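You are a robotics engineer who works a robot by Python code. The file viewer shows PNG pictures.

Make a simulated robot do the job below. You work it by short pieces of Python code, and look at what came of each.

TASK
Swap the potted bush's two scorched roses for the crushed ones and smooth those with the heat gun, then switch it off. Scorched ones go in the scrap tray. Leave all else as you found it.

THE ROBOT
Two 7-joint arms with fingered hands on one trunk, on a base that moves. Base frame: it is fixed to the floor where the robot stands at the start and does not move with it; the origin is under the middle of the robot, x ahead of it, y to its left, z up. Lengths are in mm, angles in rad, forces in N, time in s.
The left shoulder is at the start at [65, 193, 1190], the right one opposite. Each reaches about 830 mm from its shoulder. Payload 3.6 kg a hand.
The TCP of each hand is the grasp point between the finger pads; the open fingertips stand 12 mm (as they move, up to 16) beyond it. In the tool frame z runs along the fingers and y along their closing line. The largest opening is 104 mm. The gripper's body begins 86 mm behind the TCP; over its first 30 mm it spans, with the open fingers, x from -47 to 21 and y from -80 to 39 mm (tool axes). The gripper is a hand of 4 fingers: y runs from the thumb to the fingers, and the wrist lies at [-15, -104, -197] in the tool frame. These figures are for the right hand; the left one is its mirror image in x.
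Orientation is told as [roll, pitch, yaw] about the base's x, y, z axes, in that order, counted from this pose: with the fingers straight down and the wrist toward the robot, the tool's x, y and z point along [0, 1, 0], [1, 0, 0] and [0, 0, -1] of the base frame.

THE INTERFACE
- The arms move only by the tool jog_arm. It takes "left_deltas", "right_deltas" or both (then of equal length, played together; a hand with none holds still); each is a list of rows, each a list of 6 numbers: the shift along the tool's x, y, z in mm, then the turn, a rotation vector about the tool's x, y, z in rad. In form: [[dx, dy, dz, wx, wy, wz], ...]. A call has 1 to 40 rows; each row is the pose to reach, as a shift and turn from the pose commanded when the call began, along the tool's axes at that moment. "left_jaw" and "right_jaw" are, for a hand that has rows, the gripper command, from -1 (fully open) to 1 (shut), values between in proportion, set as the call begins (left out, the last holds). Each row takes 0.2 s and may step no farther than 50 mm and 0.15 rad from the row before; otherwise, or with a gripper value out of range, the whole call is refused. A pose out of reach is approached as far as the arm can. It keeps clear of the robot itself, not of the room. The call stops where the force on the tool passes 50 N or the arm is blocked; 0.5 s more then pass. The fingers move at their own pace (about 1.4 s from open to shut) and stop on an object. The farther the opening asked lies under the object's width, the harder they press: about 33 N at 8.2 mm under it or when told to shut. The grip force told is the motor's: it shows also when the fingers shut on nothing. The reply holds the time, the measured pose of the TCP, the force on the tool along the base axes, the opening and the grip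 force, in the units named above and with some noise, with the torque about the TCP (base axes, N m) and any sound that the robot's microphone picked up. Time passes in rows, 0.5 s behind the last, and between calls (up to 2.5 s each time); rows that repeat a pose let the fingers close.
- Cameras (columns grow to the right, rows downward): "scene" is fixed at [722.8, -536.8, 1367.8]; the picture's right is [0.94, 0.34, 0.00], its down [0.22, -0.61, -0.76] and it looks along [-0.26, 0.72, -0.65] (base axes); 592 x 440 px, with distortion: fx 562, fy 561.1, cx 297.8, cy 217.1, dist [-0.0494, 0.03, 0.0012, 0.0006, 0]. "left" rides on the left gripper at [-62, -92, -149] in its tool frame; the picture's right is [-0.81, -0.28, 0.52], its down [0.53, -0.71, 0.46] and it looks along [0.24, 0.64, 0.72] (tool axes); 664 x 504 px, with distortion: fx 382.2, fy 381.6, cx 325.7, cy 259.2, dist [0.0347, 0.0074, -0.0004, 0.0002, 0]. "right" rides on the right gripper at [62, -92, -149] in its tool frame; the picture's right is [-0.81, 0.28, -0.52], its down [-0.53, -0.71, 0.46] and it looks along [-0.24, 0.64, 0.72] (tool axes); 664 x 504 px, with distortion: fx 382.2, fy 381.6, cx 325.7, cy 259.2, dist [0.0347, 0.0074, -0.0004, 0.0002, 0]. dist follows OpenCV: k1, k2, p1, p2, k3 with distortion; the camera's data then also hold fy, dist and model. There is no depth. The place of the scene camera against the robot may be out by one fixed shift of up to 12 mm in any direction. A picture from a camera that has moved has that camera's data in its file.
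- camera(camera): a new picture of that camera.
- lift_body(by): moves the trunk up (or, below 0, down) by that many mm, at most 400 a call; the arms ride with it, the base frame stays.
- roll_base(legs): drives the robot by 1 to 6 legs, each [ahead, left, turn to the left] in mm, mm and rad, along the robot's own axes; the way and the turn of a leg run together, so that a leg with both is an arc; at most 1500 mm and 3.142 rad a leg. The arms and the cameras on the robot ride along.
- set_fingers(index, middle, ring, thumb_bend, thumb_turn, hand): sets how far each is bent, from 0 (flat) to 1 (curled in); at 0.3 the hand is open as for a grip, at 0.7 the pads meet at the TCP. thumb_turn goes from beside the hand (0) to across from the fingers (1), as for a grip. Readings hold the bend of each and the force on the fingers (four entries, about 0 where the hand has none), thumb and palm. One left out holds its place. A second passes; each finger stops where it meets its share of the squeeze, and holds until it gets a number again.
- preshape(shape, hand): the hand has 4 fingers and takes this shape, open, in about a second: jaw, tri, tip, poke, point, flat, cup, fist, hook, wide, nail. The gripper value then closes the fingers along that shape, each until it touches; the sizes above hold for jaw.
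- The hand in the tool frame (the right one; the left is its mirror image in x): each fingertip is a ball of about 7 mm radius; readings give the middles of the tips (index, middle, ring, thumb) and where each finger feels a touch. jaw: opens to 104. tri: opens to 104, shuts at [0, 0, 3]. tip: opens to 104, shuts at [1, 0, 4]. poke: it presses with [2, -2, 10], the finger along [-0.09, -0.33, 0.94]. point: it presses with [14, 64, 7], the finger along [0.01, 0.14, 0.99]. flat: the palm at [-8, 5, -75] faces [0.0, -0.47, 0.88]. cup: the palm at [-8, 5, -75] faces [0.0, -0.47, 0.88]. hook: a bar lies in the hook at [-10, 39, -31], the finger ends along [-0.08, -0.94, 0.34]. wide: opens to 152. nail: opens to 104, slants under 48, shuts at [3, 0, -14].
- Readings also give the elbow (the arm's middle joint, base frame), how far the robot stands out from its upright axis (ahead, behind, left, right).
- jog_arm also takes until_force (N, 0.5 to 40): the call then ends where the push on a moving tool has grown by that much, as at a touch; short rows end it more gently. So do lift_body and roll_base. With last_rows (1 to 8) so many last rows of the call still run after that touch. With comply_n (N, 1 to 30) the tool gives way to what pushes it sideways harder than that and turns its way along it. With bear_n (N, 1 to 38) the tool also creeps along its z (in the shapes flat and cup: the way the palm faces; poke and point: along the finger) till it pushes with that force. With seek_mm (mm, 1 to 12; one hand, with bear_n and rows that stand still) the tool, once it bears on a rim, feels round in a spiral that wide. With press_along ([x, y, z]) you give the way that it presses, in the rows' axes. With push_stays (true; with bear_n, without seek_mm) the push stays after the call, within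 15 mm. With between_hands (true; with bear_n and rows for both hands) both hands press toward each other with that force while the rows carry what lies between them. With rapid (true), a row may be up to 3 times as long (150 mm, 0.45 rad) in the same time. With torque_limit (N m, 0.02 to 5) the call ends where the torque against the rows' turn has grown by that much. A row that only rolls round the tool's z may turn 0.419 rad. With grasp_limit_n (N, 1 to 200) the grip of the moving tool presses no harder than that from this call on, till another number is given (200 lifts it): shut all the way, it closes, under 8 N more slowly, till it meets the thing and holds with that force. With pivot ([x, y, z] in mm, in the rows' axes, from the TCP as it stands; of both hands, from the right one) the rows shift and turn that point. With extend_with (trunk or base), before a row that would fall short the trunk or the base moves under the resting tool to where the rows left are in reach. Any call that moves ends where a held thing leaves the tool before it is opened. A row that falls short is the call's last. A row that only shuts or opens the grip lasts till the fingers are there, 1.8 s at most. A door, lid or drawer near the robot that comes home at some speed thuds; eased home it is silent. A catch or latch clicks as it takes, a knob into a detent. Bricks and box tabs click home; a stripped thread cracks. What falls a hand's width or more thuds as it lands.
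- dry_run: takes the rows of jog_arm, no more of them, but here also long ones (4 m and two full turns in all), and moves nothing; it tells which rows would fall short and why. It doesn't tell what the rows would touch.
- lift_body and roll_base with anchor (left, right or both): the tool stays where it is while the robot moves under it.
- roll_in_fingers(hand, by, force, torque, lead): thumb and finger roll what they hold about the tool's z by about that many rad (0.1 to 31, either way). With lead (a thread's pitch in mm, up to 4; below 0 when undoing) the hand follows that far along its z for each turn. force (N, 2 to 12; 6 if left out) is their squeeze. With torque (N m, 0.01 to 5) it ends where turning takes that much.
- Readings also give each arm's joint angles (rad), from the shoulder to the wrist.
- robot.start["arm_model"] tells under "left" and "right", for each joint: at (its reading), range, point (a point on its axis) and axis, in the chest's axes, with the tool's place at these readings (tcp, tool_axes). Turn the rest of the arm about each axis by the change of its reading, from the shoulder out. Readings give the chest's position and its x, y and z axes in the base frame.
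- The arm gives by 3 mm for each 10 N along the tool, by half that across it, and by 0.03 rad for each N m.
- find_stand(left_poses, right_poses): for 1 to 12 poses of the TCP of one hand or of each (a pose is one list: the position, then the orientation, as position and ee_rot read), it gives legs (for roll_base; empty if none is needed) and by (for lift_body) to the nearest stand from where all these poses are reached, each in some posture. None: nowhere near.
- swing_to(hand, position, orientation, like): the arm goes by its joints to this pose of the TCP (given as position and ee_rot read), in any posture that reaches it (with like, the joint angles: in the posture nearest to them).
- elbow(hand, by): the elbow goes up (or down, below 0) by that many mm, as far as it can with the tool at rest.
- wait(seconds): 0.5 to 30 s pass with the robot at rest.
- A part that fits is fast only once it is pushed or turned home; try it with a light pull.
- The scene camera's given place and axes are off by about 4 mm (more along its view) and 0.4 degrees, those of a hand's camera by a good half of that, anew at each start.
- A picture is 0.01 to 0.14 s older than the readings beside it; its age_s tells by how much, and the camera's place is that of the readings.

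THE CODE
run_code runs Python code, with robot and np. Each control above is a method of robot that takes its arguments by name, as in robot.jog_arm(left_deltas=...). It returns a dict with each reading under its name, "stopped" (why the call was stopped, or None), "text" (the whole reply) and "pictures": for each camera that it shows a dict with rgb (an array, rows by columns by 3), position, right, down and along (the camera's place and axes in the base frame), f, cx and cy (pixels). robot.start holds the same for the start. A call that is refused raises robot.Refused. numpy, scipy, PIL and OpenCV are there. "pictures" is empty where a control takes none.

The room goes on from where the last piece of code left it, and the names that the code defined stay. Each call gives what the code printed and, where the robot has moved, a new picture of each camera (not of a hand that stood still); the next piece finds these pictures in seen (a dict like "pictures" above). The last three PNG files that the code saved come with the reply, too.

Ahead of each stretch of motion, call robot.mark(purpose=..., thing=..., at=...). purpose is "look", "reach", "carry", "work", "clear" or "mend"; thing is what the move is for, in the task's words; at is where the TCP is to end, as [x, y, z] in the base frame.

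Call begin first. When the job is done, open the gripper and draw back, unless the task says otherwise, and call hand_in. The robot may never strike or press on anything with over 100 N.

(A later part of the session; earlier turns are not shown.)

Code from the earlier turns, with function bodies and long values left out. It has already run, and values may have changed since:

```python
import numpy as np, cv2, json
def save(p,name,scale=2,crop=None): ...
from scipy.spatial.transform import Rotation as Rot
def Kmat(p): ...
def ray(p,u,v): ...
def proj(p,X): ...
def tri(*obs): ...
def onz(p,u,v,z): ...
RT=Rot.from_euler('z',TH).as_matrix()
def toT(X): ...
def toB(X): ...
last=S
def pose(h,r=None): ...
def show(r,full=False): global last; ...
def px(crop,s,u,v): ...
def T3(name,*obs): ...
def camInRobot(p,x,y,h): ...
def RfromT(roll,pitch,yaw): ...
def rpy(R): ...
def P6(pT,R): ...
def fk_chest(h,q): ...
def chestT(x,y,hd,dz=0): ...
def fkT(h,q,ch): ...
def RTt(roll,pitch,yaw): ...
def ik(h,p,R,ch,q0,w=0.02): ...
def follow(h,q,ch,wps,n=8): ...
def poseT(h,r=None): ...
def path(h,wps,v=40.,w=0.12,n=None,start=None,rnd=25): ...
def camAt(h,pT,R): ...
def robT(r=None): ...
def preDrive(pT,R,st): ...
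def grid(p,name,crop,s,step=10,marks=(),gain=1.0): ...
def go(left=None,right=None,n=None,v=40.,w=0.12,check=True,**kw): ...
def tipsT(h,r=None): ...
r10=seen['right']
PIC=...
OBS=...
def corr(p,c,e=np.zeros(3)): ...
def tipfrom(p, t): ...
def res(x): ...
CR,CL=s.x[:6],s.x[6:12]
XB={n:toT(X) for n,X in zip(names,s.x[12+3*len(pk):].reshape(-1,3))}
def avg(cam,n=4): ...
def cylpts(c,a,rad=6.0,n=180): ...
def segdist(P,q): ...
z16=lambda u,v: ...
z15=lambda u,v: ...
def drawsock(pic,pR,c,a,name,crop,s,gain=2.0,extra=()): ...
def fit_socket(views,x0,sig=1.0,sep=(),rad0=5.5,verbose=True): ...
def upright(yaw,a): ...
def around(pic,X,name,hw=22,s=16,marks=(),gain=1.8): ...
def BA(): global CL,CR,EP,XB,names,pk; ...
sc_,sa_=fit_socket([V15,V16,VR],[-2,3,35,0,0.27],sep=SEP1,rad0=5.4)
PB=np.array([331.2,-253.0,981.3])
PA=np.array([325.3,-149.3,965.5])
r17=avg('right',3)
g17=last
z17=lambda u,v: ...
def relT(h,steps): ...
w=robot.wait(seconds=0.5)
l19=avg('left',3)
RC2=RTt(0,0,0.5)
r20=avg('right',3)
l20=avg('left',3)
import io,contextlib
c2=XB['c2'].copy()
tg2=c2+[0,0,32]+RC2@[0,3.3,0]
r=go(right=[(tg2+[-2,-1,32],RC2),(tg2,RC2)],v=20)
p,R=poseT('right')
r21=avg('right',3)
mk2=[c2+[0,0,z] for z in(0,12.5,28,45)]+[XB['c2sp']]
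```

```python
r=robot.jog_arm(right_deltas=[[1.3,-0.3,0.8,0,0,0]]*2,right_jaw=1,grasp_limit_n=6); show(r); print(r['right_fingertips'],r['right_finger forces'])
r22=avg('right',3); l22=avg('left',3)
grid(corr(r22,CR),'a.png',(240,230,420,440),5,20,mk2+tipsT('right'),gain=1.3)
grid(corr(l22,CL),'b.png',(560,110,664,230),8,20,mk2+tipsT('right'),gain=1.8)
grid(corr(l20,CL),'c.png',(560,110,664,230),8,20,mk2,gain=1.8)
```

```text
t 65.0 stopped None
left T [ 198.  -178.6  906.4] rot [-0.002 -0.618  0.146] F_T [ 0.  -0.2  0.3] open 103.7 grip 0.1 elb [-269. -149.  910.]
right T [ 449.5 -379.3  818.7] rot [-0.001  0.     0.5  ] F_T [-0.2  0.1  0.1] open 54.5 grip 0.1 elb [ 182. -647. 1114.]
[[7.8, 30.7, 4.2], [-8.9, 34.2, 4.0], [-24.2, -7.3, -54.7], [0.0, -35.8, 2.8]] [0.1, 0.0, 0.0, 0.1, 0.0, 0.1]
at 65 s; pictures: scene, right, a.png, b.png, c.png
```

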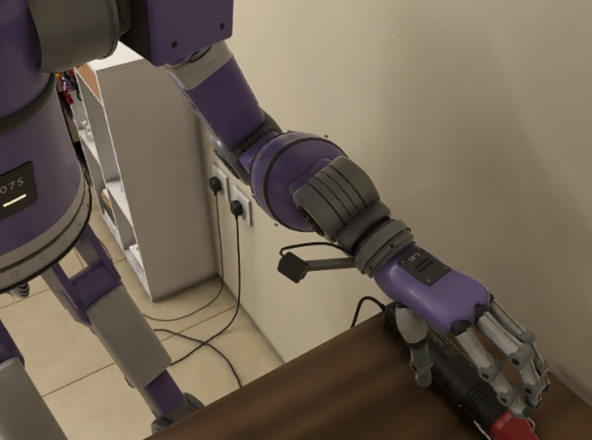

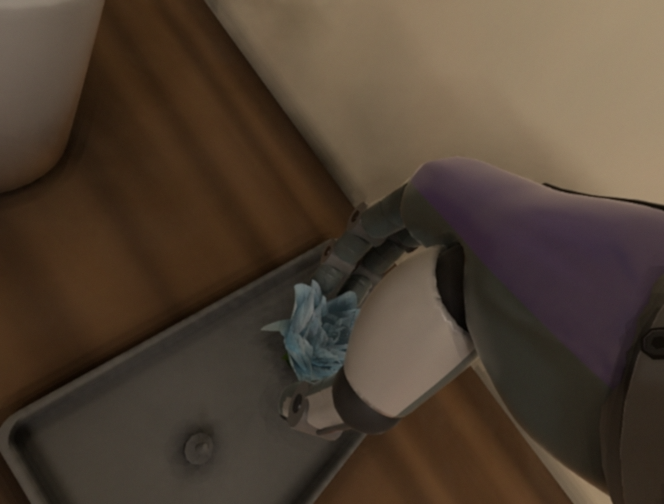

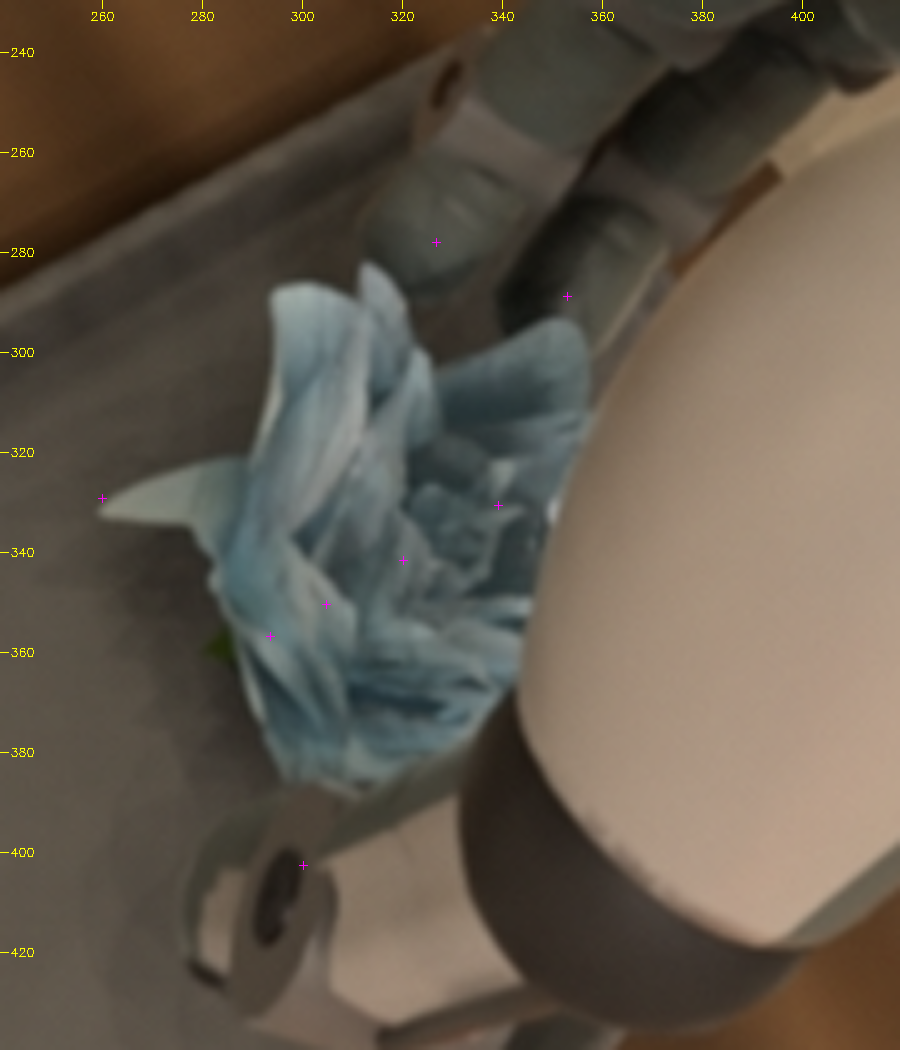

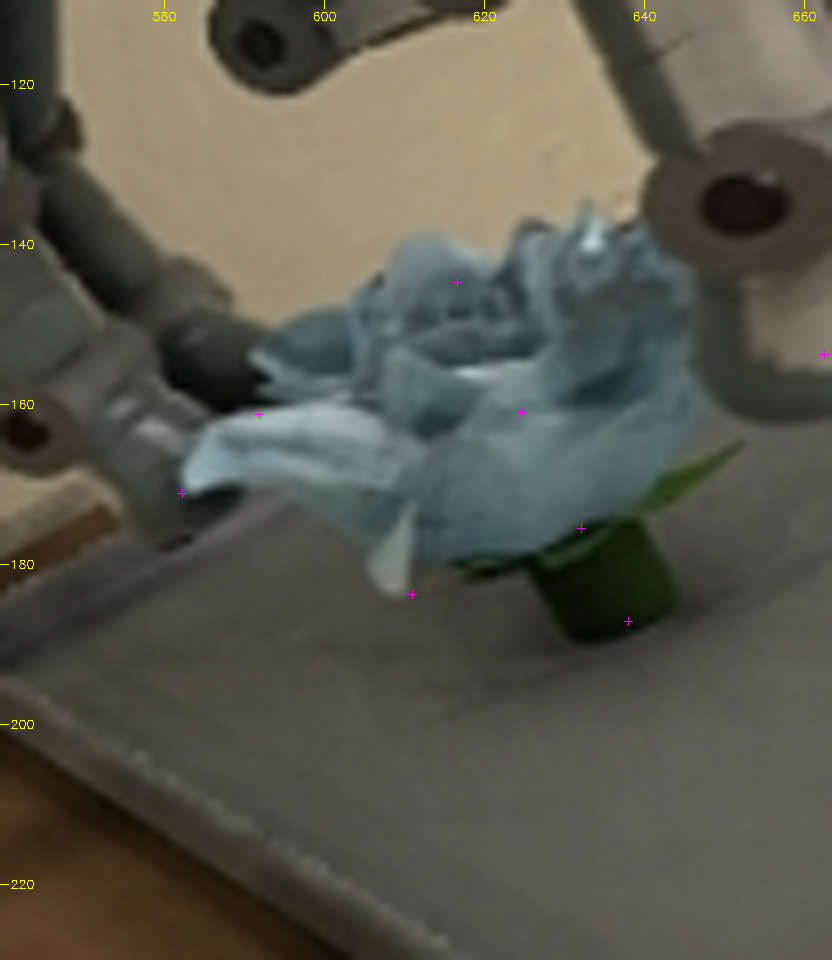

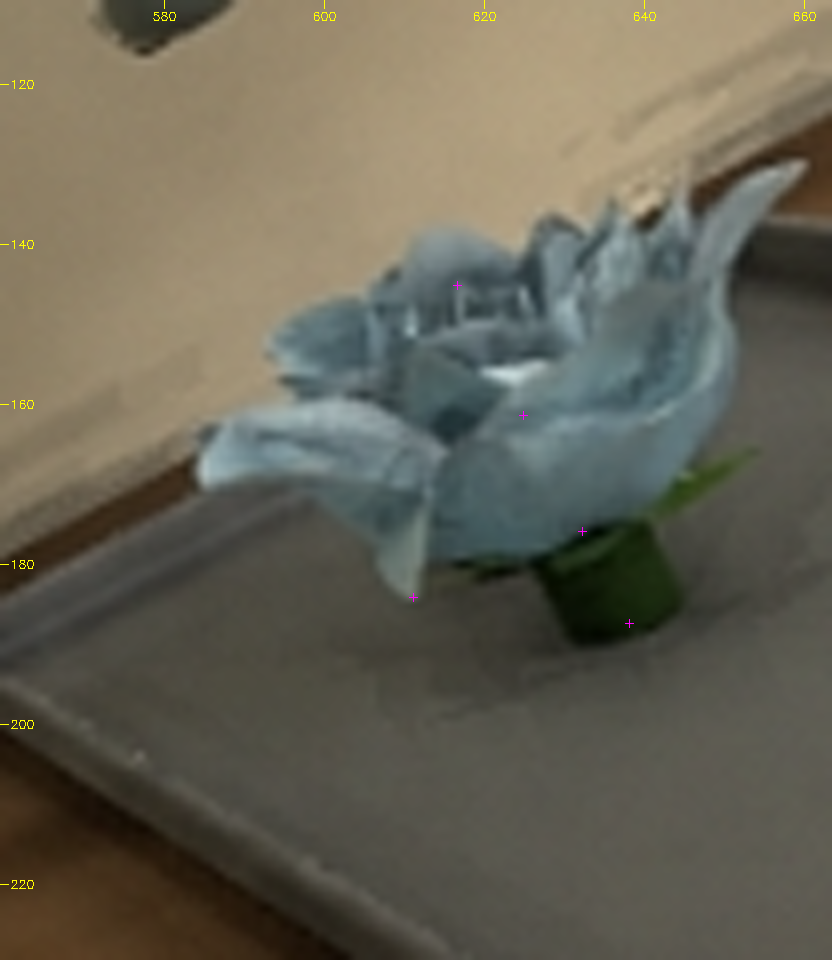

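```python
r=robot.jog_arm(right_deltas=[[0]*6]*2,right_jaw=1,grasp_limit_n=7); show(r); print(r['right_fingertips'],r['right_finger forces'])
r23=avg('right',3); l23=avg('left',3); g23=last
grid(corr(r23,CR),'a.png',(240,230,420,440),5,20,mk2+tipsT('right'),gain=1.3)
grid(corr(l23,CL),'b.png',(560,110,664,230),8,20,mk2+tipsT('right'),gain=1.8)
```

```text
t 66.6 stopped None
left T [ 197.9 -178.6  906.4] rot [-0.002 -0.618  0.146] F_T [-0.7  0.3 -0.9] open 103.7 grip 0.1 elb [-269. -149.  910.]
right T [ 449.5 -379.3  818.8] rot [-0.001  0.     0.5  ] F_T [-0.   0.9  0.8] open 26.7 grip 6.8 elb [ 182. -647. 1114.]
[[8.6, 12.7, 4.0], [-9.4, 16.4, 3.7], [-24.2, -7.3, -54.7], [0.2, -30.7, 3.5]] [0.6, 0.3, 0.0, 0.1, 0.9, 0.0]
at 67 s; pictures: scene, right, a.png, b.png
```

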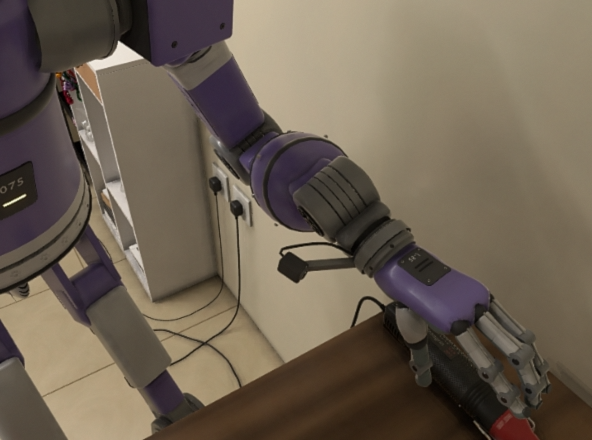

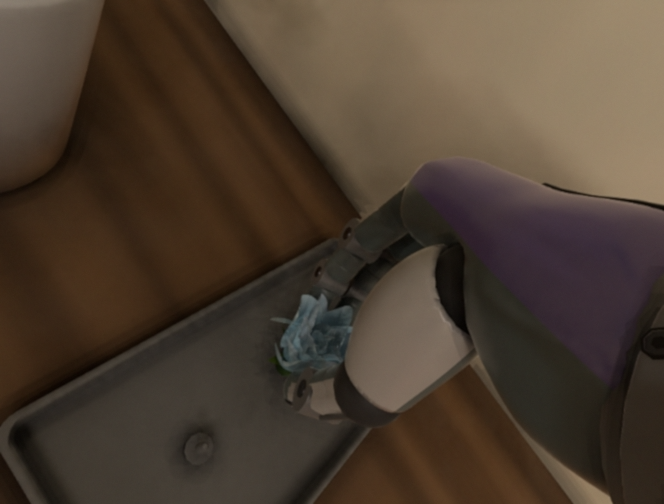

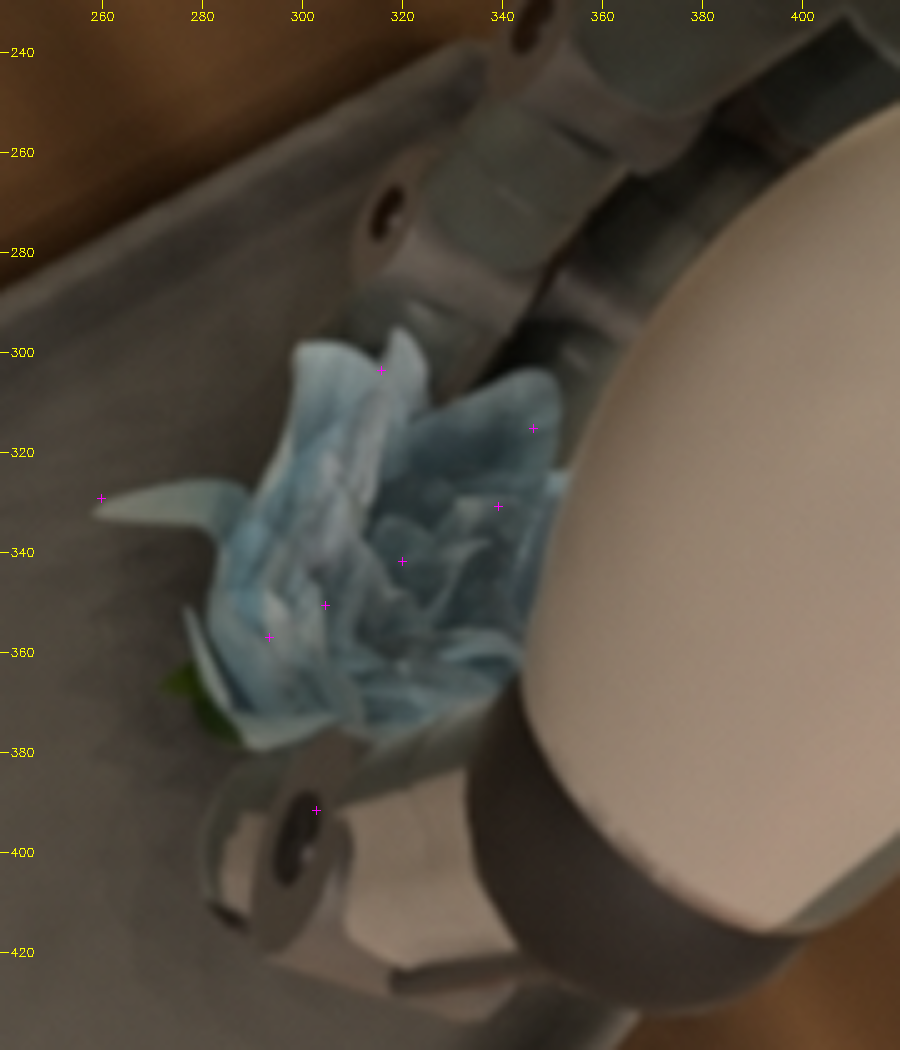

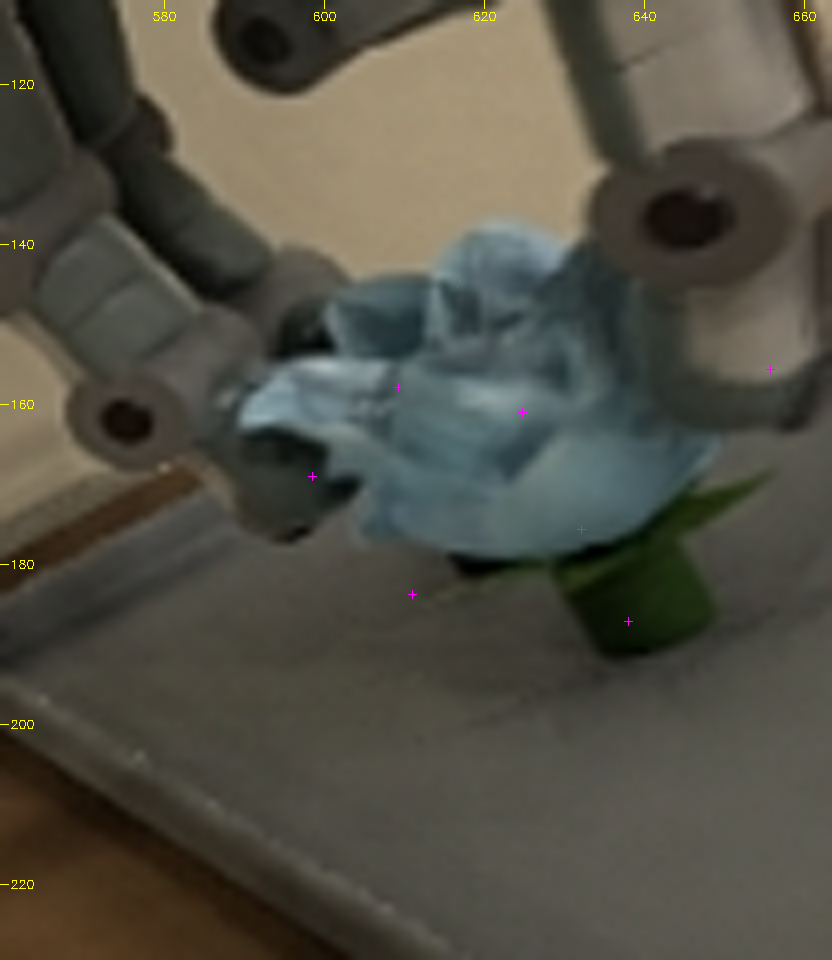

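```python
r=robot.jog_arm(right_deltas=[[0]*6],right_jaw=1,grasp_limit_n=11); show(r); print(r['right_fingertips'],r['right_finger forces'])
robot.mark(purpose='carry',thing='crushed rose to the left bare stem',at=list(toB([325,-149,1000])))
r=go(right=[([445,-382,852],RC2),([360,-385,890],RC2),([290,-340,915],RTt(0,0,0.6))],v=35); print(r['right_fingertips'],r['right_finger forces'])
r24=avg('right',3); l24=avg('left',4); g24=last
p,R=poseT('right'); ax=[p+R@[0,-6,z] for z in(0,10,21,33)]
c24=around(corr(l24,CL),ax[2],'a.png',hw=45,s=11,marks=ax,gain=2.0)
grid(corr(r24,CR),'b.png',(255,300,345,400),9,10,ax,gain=1.8)
```

```text
t 67.7 stopped None
left T [ 198.  -178.6  906.4] rot [-0.002 -0.618  0.146] F_T [ 0.   0.3 -0.2] open 103.7 grip 0.2 elb [-269. -149.  910.]
right T [ 449.6 -379.2  818.9] rot [-0.001  0.     0.5  ] F_T [ 0.2  0.3 -0.3] open 20.4 grip 7.5 elb [ 182. -647. 1114.]
[[7.9, 11.7, 4.5], [-9.2, 13.7, 3.6], [-24.2, -6.0, -64.0], [0.0, -28.2, 2.9]] [3.9, 3.8, 0.0, 0.0, 7.3, 0.1]
t 69.8 stopped None
left T [ 197.9 -178.6  906.4] rot [-0.002 -0.618  0.146] F_T [0.  0.6 0.9] open 103.7 grip 0.0 elb [-269. -149.  910.]
right T [ 287.3 -339.5  914.4] rot [ 0.002 -0.004  0.6  ] F_T [-0.6  0.1 -0.2] open 20.2 grip 7.9 elb [ 191. -699. 1162.]
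[[9.4, 12.6, 3.5], [-9.2, 13.7, 3.6], [-25.2, -3.7, -65.9], [0.0, -28.2, 2.9]] [3.4, 4.1, 0.0, 0.0, 7.5, 0.0]
a.png (np.int64(591), np.int64(81), 664, np.int64(171))
at 70 s; pictures: scene, right, a.png, b.png
```

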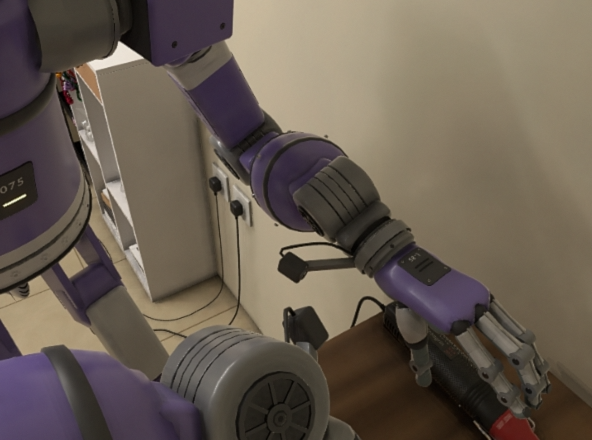

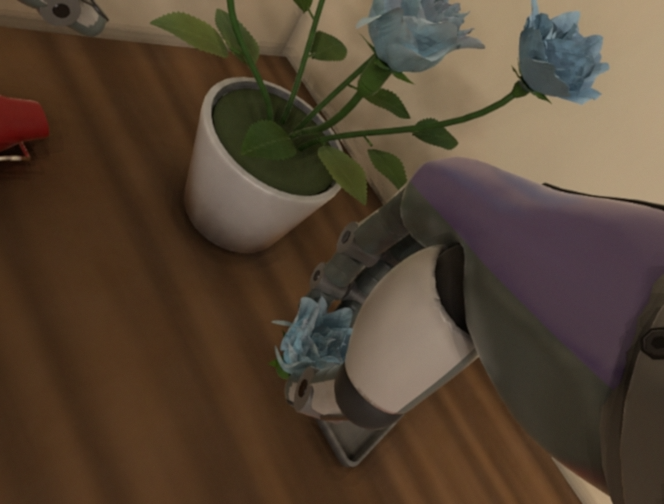

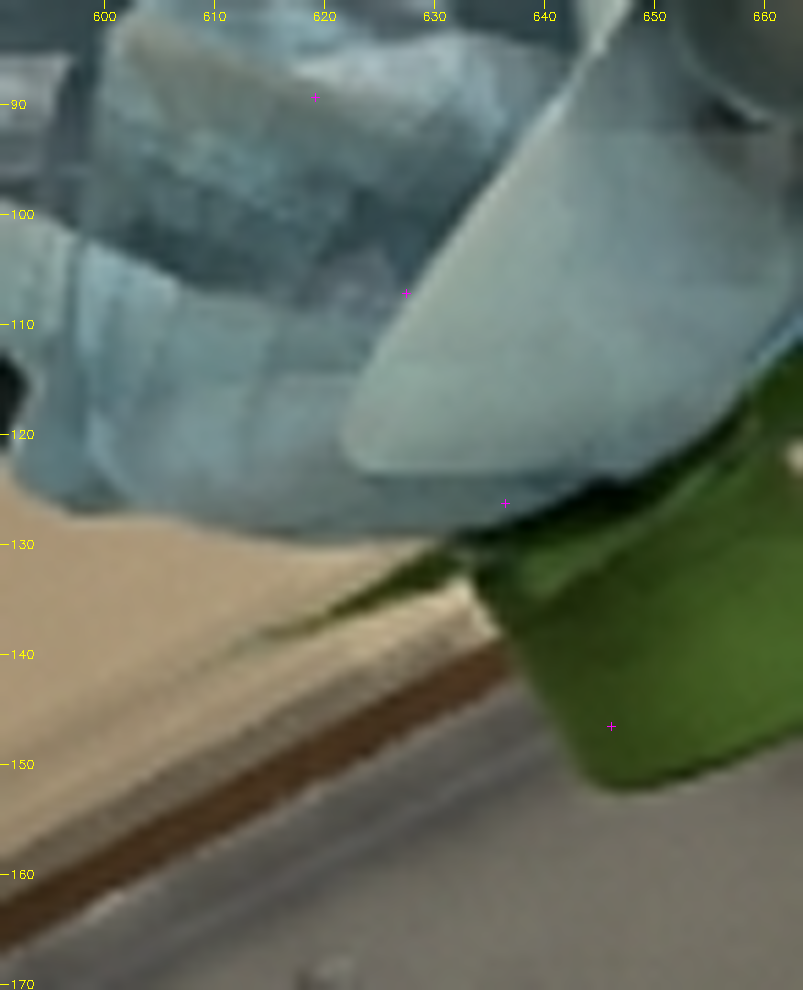

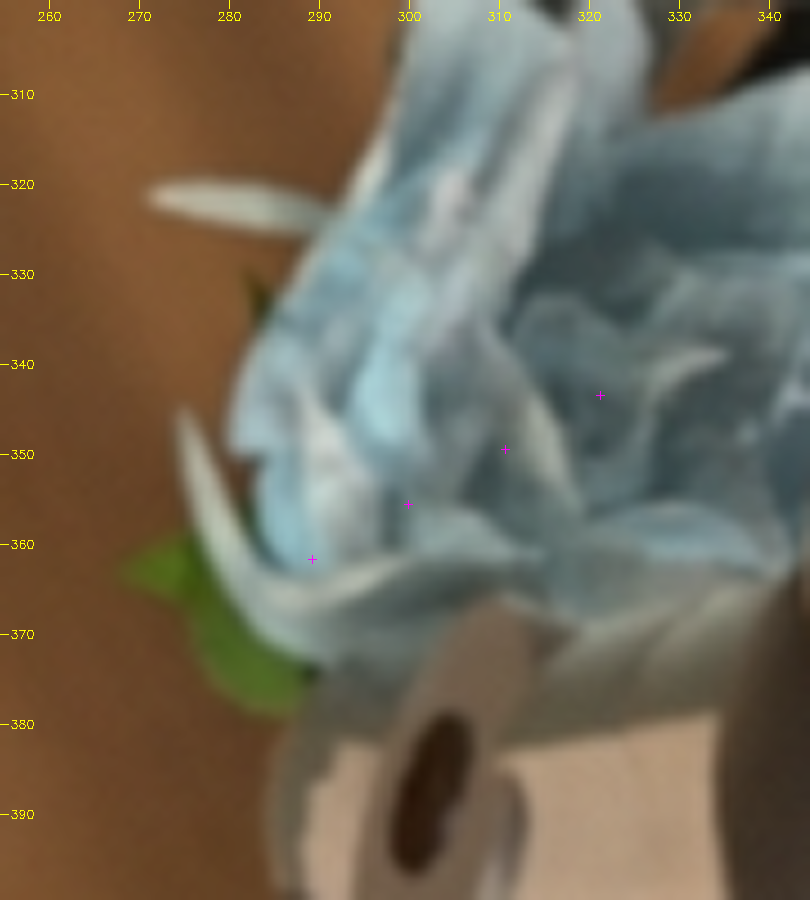

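```python
robot.mark(purpose='carry',thing='crushed rose to the left bare stem',at=list(toB([328,-142,1022])))
r=go(right=[([250,-310,1010],RTt(0,0,0.75)),([262,-215,1045],RTt(0,0,0.9)),([322,-146,1034],RTt(0,-0.06,1.0))],v=38); print(r['right_fingertips'],r['right_finger forces'])
r25=avg('right',3); l25=avg('left',5); g25=last
p,R=poseT('right'); ax=[p+R@[0,-6,z] for z in(0,10,21,33)]
c25=around(corr(l25,CL),ax[2],'a.png',hw=32,s=16,gain=2.0)
grid(corr(r25,CR),'b.png',(255,300,345,400),9,10,ax,gain=1.8)
```

```text
t 72.3 stopped None
left T [ 197.9 -178.7  906.5] rot [-0.002 -0.622  0.147] F_T [-0.2 -0.3  0.2] open 103.7 grip 0.0 elb [-272. -150.  909.]
right T [ 323.2 -146.3 1036.4] rot [-0.003 -0.056  1.003] F_T [0.8 0.7 0. ] open 20.1 grip 7.8 elb [ 159. -517. 1208.]
[[8.2, 10.8, 4.1], [-9.2, 13.7, 3.6], [-25.2, -3.7, -65.9], [0.5, -25.8, 2.6]] [4.5, 5.0, 0.0, 0.0, 8.9, 0.0]
a.png (np.int64(211), np.int64(110), np.int64(275), np.int64(174))
at 72 s; pictures: scene, right, a.png, b.png
```

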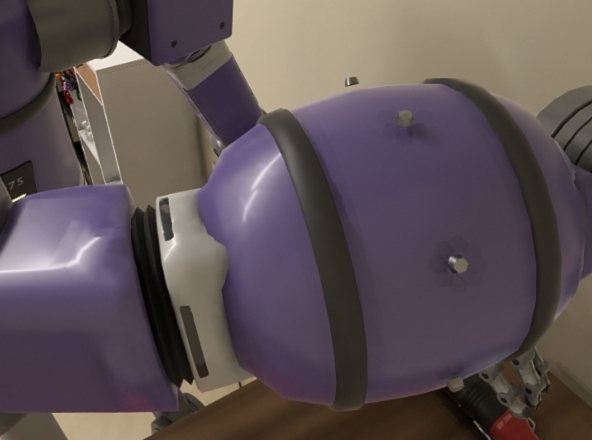

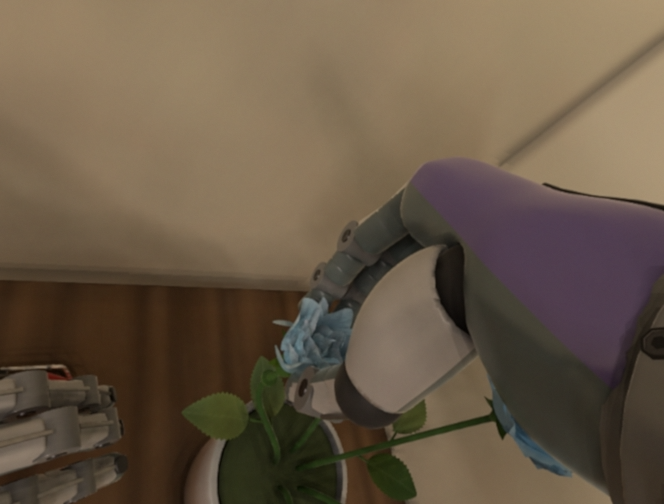

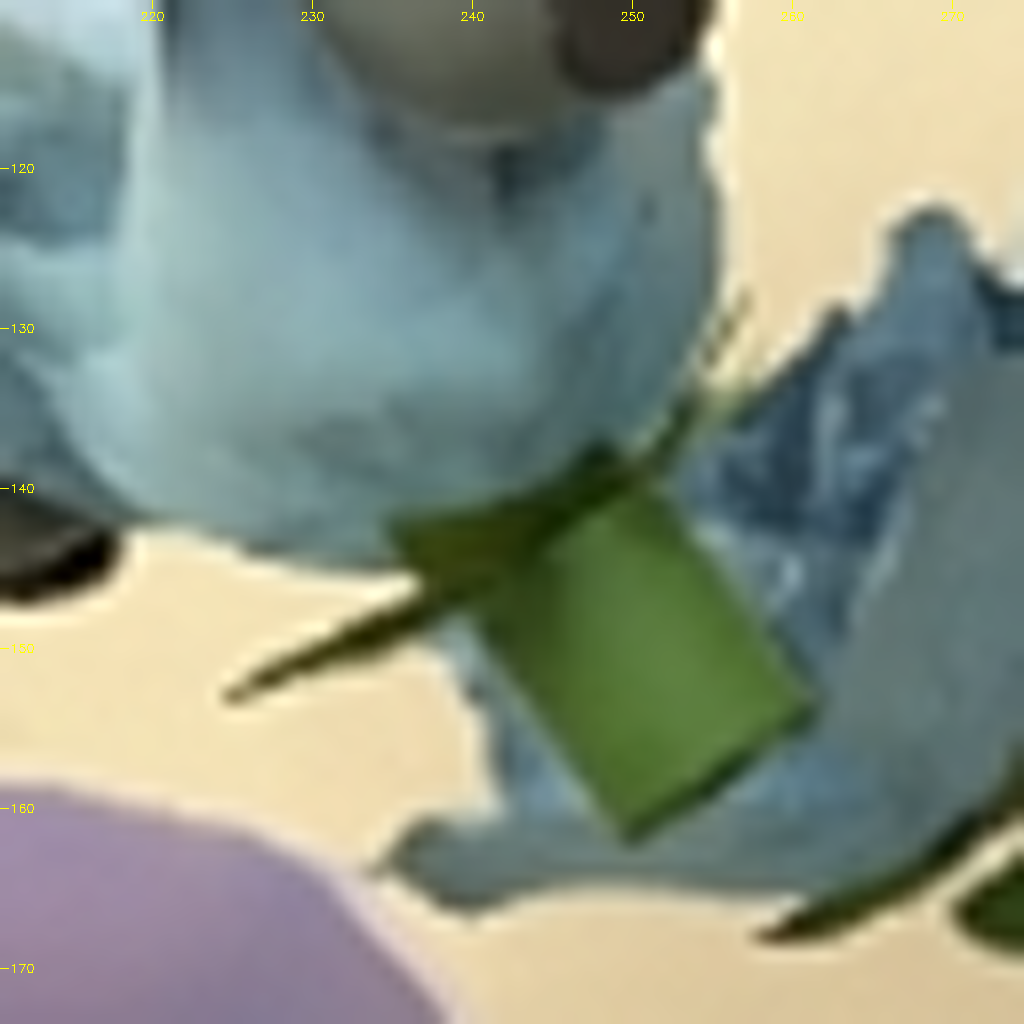

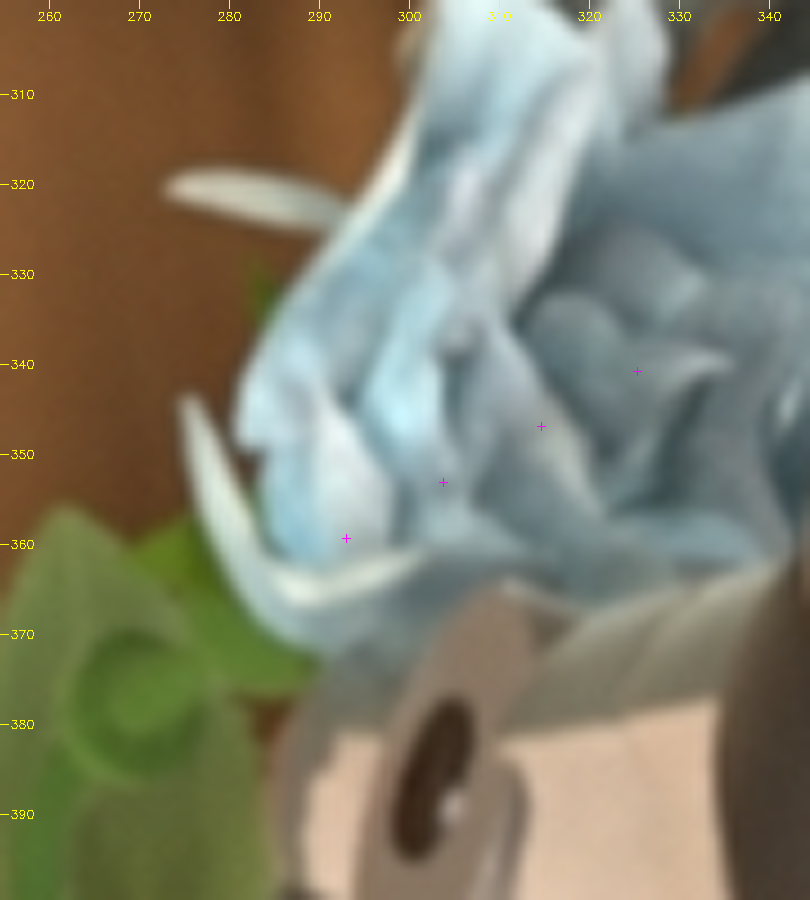

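```python
z24=lambda u,v:px((591,81),11,u,v); z25=lambda u,v:px((211,110),16,u,v); zr=lambda u,v:px((255,300),9,u,v)
PIC['r25']=('r',r25); PIC['r17']=('r',r17); PIC['l25']=('l',l25)
around(l25,PA+[0,0,4],'a.png',hw=20,s=18,gain=2.0)
around(r17,PA+[0,0,4],'b.png',hw=20,s=18,gain=2.0)
W24=(corr(l24,CL),poseT('right',g24),[z24(478,590),z24(530,680),z24(578,765)],[z24(615,793),z24(700,776),z24(795,737)])
W25=(corr(l25,CL),poseT('right',g25),[z25(470,630),z25(545,728),z25(615,825),z25(675,505),z25(745,600),z25(812,692)],[z25(632,847),z25(725,788),z25(818,712)])
WR=(corr(r25,CR),poseT('right',g25),[],[zr(190,635),zr(222,676),zr(270,694)])
sc_,sa_=fit_socket([W24,W25,WR],[2,-10,33,0,-0.1],rad0=5.3)
sc_,sa_=fit_socket([W24,W25,WR],[2,-10,33,0,-0.1],rad0=5.3,sep=[[z24(245,640)],[z25(222,698),z25(750,290)],[zr(125,562),zr(255,260)]])
drawsock(W25[0],W25[1],sc_,sa_,'c.png',(211,110,275,174),14)
```

```text
a.png (np.int64(261), np.int64(172), np.int64(301), np.int64(212))
b.png (np.int64(213), np.int64(180), np.int64(253), np.int64(220))
c [  2.5 -11.6  34. ] slope [-0.004 -0.05 ] rad,ph,rs,hs [   5.32 -148.03   15.     12.5 ] sd [0.96 0.99 0.81 0.04 0.05] rms 0.31 shifts [ 0.1 -0.9  0.9 -0.1  0.4 -0.8 -0.2  0.4 -0. ]
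c [  2.5 -11.6  33.9] slope [-0.01  -0.031] rad,ph,rs,hs [ 5.37  0.62 15.1  14.78] sd [0.95 0.97 0.8  0.03 0.03] rms 0.66 shifts [ 0.2 -1.   0.8 -0.1  0.4 -1.  -0.4  0.5  0.2]
at 72 s; pictures: a.png, b.png, c.png
```

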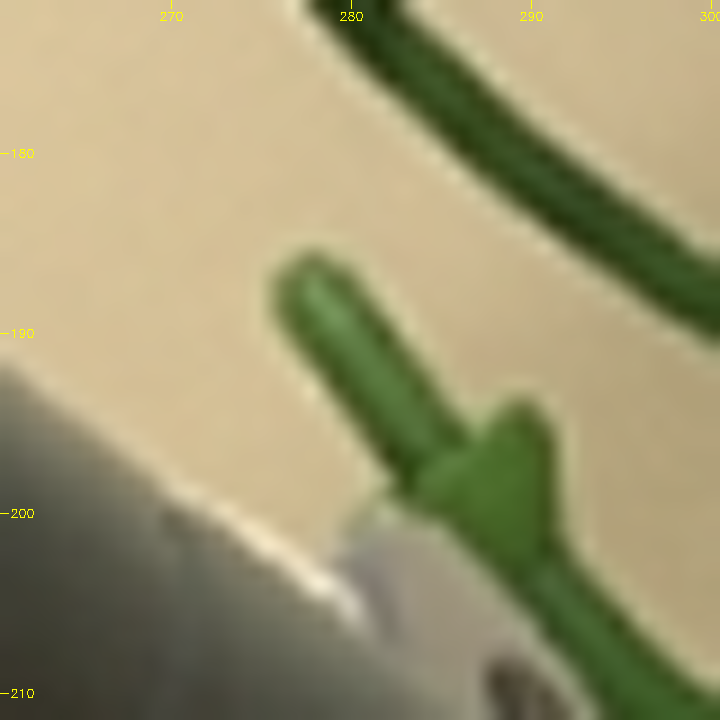

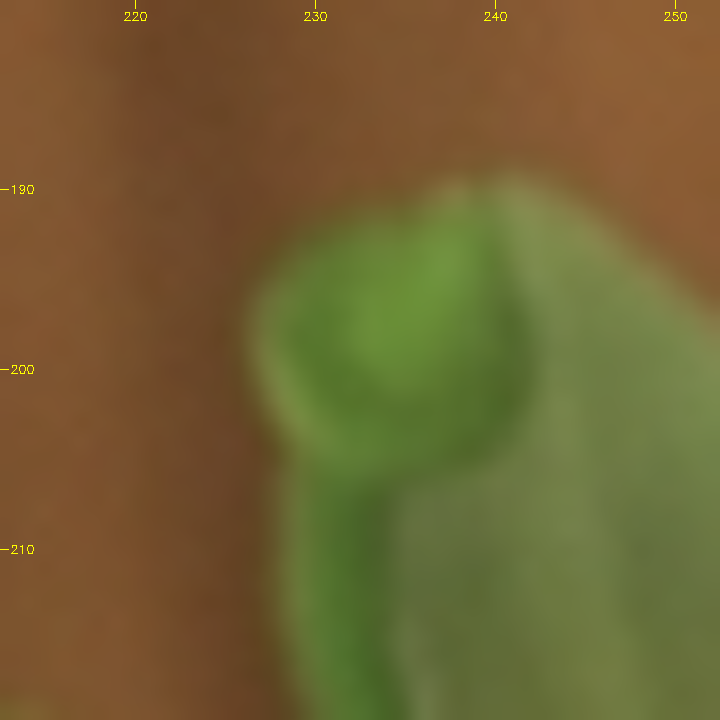

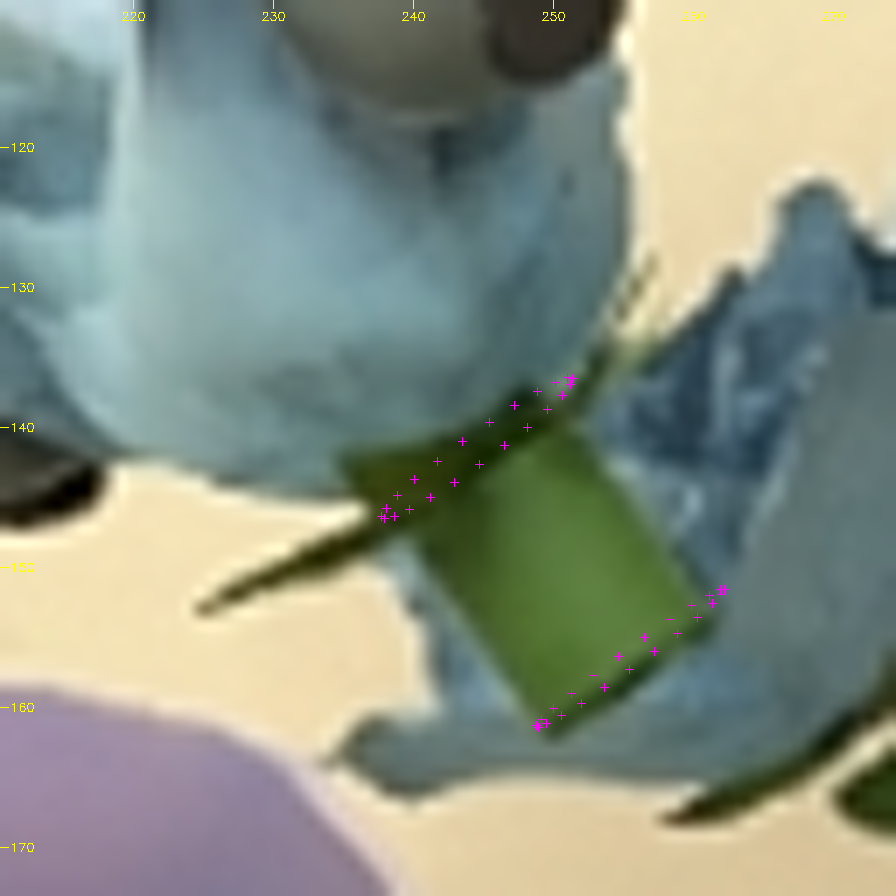

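```python
a1=T3('collar',(corr(r25,CR),*zr(135,703)),(corr(l25,CL),*px((261,172),18,445,458)))
a2=T3('collar3',(corr(r25,CR),*zr(135,703)),(corr(l25,CL),*px((261,172),18,445,458)),(corr(r17,CR),235.2,198.3),(corr(r10,CR),280.8,359))
PA=(a1+a2)/2-[-0.25,0.45,0]; print(PA)
RI2=upright(1.0,sa_); pt=PA+[0,0,16.5]-RI2@sc_
r=go(right=[(pt+[0,0,8],RI2),(pt,RI2)],v=12); print(r['right_joint angles'])
l26=avg('left',4); r26=avg('right',3); g26=last
p,R=poseT('right'); print('mouth',p+R@sc_,'axis',R@sa_)
drawsock(corr(l26,CL),(p,R),sc_,sa_,'a.png',(240,145,305,210),15,extra=[PA,PA+[0,0,10.5]])
drawsock(corr(r26,CR),(p,R),sc_,sa_,'b.png',(250,335,310,395),14,extra=[PA,PA+[0,0,10.5]])
```

```text
collar [ 325.1 -149.6  966.2] [0.2, 0.2]
collar3 [ 325.4 -148.7  966.4] [1.1, 0.6, 1.5, 0.4]
[ 325.522 -149.642  966.324]
t 73.7 stopped None
left T [ 197.9 -178.6  906.4] rot [-0.002 -0.622  0.147] F_T [ 0.2  0.  -0.4] open 103.7 grip 0.1 elb [-272. -150.  909.]
right T [ 334.2 -143.2 1014.9] rot [ 0.008 -0.038  0.997] F_T [ 0.3 -0.9 -0.6] open 20.4 grip 7.7 elb [ 153. -502. 1193.]
[2.04, -0.147, -1.511, 0.782, -1.745, 0.948, -2.904]
mouth [ 326.247 -150.314  980.585] axis [ 0.005  0.005 -1.   ]
at 74 s; pictures: scene, right, a.png, b.png
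```

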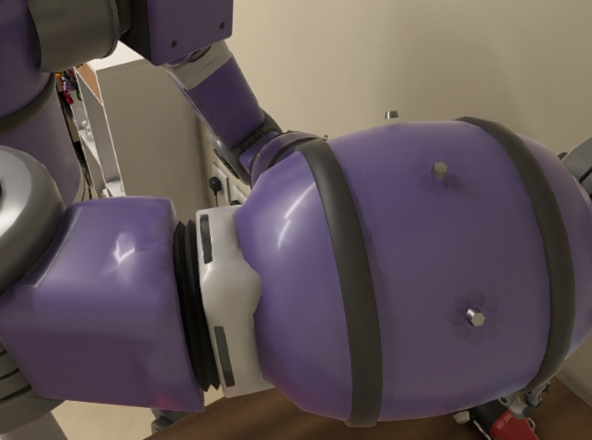

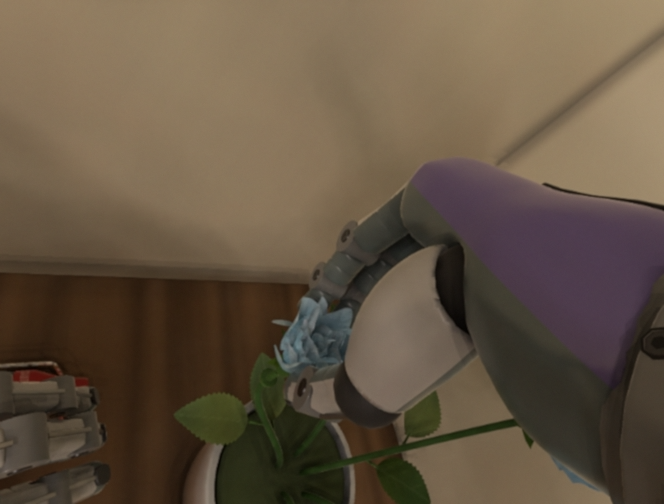

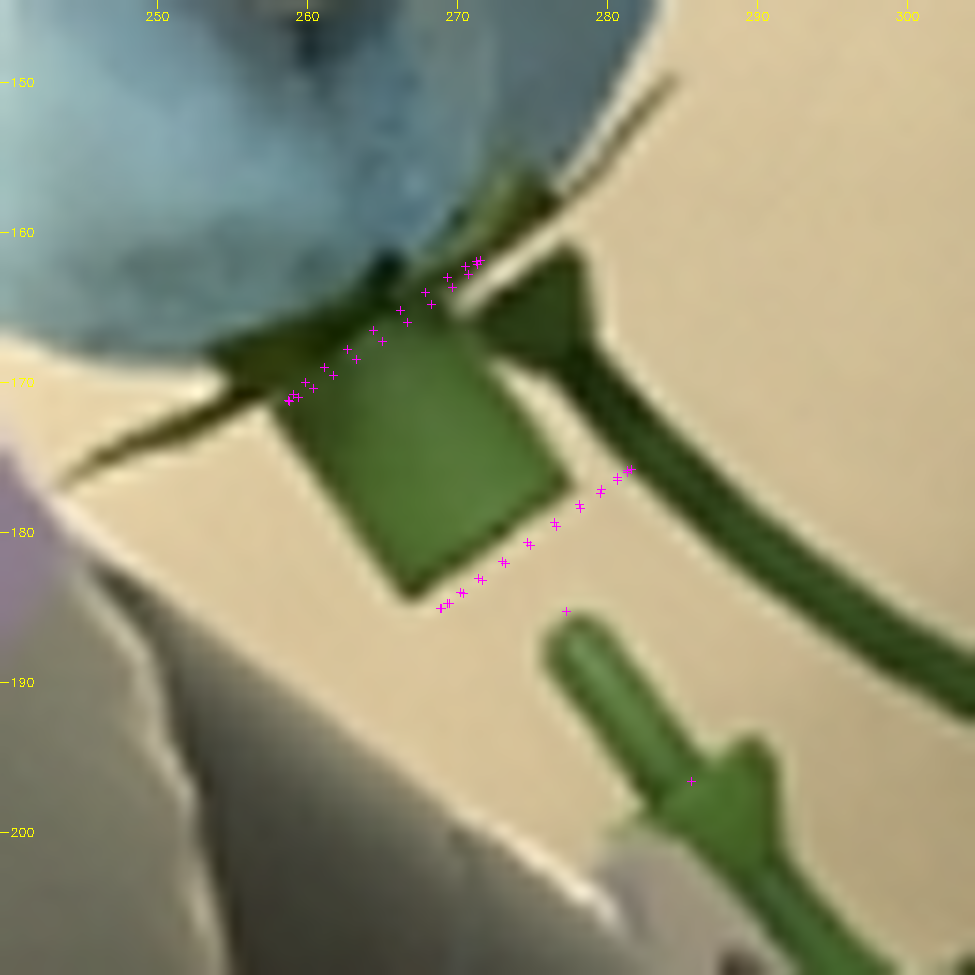

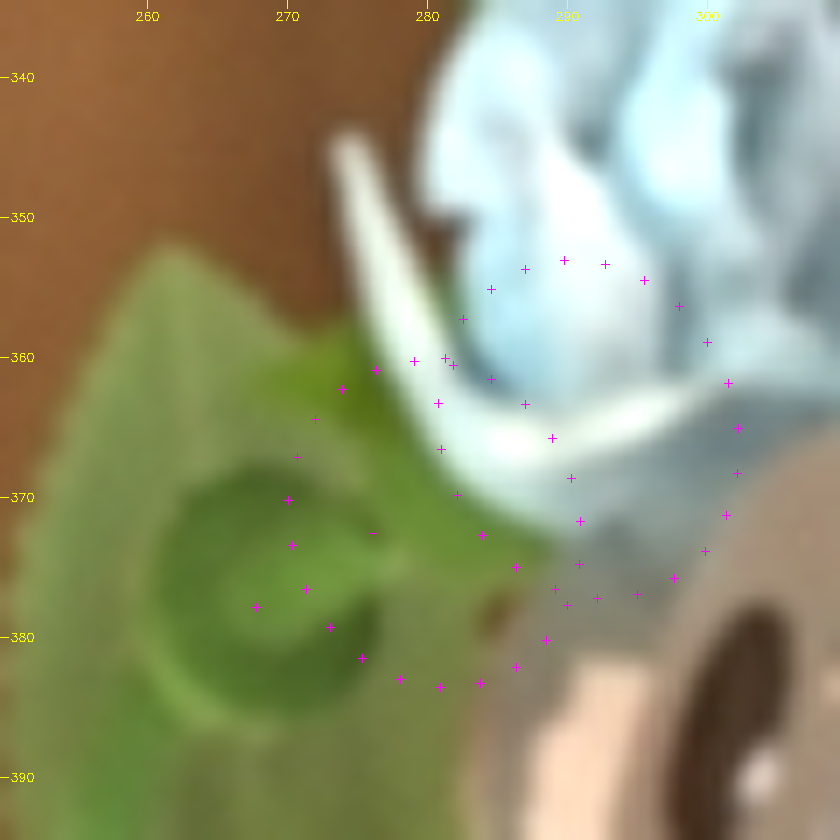

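```python
Mc=np.array([[-0.809,0.276,-0.519],[-0.534,-0.713,0.455],[-0.244,0.645,0.724]]).T
def poseFromCam(p):
    R=np.stack([p['right'],p['down'],p['along']],1)@Mc.T; U,_,Vt=np.linalg.svd(R); R=U@Vt
    return toT(p['position']-R@np.array([62,-92,-149.])),RT.T@R
for nm,pic,g in(('24',r24,g24),('25',r25,g25),('26',r26,g26),('17',r17,g17)):
    p1,R1=poseFromCam(pic); p2,R2=poseT('right',g); print(nm,(p1-p2).round(1),Rot.from_matrix(R2.T@R1).as_rotvec().round(4))
z26=lambda u,v:px((240,145),15,u,v); zq=lambda u,v:px((250,335),14,u,v)
W24=(W24[0],poseFromCam(r24))+W24[2:]; W25=(W25[0],poseFromCam(r25))+W25[2:]; WR=(WR[0],poseFromCam(r25))+WR[2:]
W26=(corr(l26,CL),poseFromCam(r26),[z26(275,420),z26(335,505),z26(398,590),z26(492,365),z26(535,425),z26(570,475)],[z26(412,603),z26(495,548),z26(573,487)])
WR2=(corr(r26,CR),poseFromCam(r26),[],[zq(368,490),zq(408,560),zq(480,590)])
sc_,sa_=fit_socket([W24,W25,WR,W26,WR2],[2,-10,33,0,-0.1],rad0=5.3,sep=[[z24(245,640)],[z25(222,698),z25(750,290)],[zr(125,562),zr(255,260)],[z26(60,487)],[zq(250,385)]])
p,R=poseFromCam(r26); print('mouth',p+R@sc_,R@sa_)
a1=T3('collar',(corr(r26,CR),*zq(267,590)),(corr(l26,CL),*z26(692,792)))
s2,a2=fit_socket([W26,WR2],[2,-10,33,0,-0.1],rad0=5.3,sig=0.01); print('mouth (these two only)',p+R@s2,R@a2)
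drawsock(corr(r26,CR),(p,R),sc_,sa_,'b.png',(250,335,310,395),14,extra=[a1,a1+[0,0,10.5]])
```

```text
24 [ 0.8 -0.1 -0.9] [-0.001  0.002  0.002]
25 [-1.  -0.6 -2.1] [-0.001  0.003  0.004]
26 [0.2 1.1 0.6] [0.001 0.002 0.   ]
17 [ 0.2  1.7 -0.3] [-0.     0.002  0.003]
c [  1.7 -10.1  33. ] slope [-0.032 -0.004] rad,ph,rs,hs [ 5.32 -0.61 15.25 14.91] sd [0.67 0.73 0.63 0.02 0.02] rms 0.59 shifts [-0.2 -1.6  0.1 -0.2  0.2  0.  -0.1  0.4  0.3 -0.2  0.7 -0.6  0.1  0.3  0.2]
mouth [ 327.779 -148.441  982.186] [ 0.036  0.016 -0.999]
collar [ 326.3 -149.   965.8] [0.0, 0.0]
c [ 2.3 -9.8 33.3] slope [ 0.037 -0.102] rad,ph,rs,hs [ 5.32 -4.78 15.   12.5 ] sd [0.33 0.39 0.33 0.06 0.08] rms 0.46 shifts [-0.  0.  0.  0. -0. -0.]
mouth (these two only) [ 327.54  -147.817  981.868] [-0.074 -0.028 -0.997]
at 74 s; pictures: b.png
```

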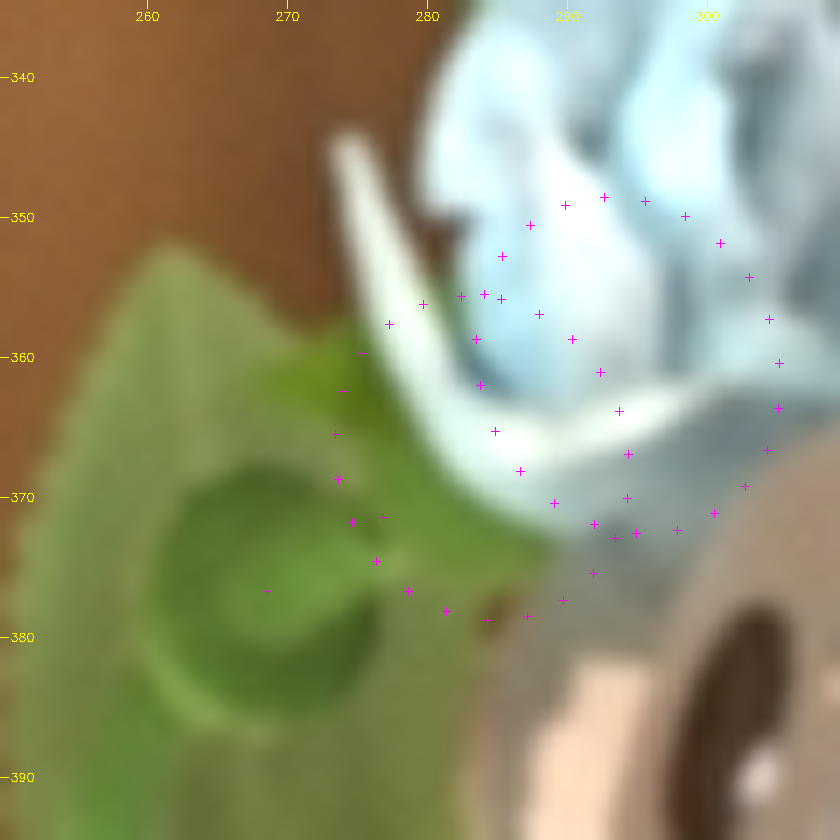

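```python
p,R=poseT('right')
robot.mark(purpose='work',thing='crushed rose: push it onto the left stem',at=list(toB(p-[0,0,16])))
r=robot.jog_arm(right_deltas=relT('right',[[-1.4,-1.1,-z] for z in(1,2.5,4,5.5,7,8.5,10)]),until_force=3); show(r); print(r['right_fingertips'],r['right_finger forces'])
l27=avg('left',3); r27=avg('right',2)
grid(l27,'a.png',(240,145,305,210),15,10,gain=2)
grid(r27,'b.png',(250,335,310,395),14,10,gain=2)
```

```text
t 75.5 stopped None
left T [ 197.9 -178.7  906.4] rot [-0.001 -0.62   0.145] F_T [-0.3 -0.7  0.5] open 103.7 grip 0.0 elb [-272. -150.  909.]
right T [ 332.4 -142.8 1004.9] rot [ 0.008 -0.038  0.997] F_T [-0.1  1.1  0. ] open 20.4 grip 7.7 elb [ 153. -503. 1192.]
[[9.5, 11.3, 4.4], [-9.3, 11.3, 4.5], [-25.2, -3.7, -65.9], [-0.4, -26.8, 2.5]] [3.7, 3.8, 0.0, 0.0, 7.8, 0.0]
at 76 s; pictures: scene, right, a.png, b.png
```

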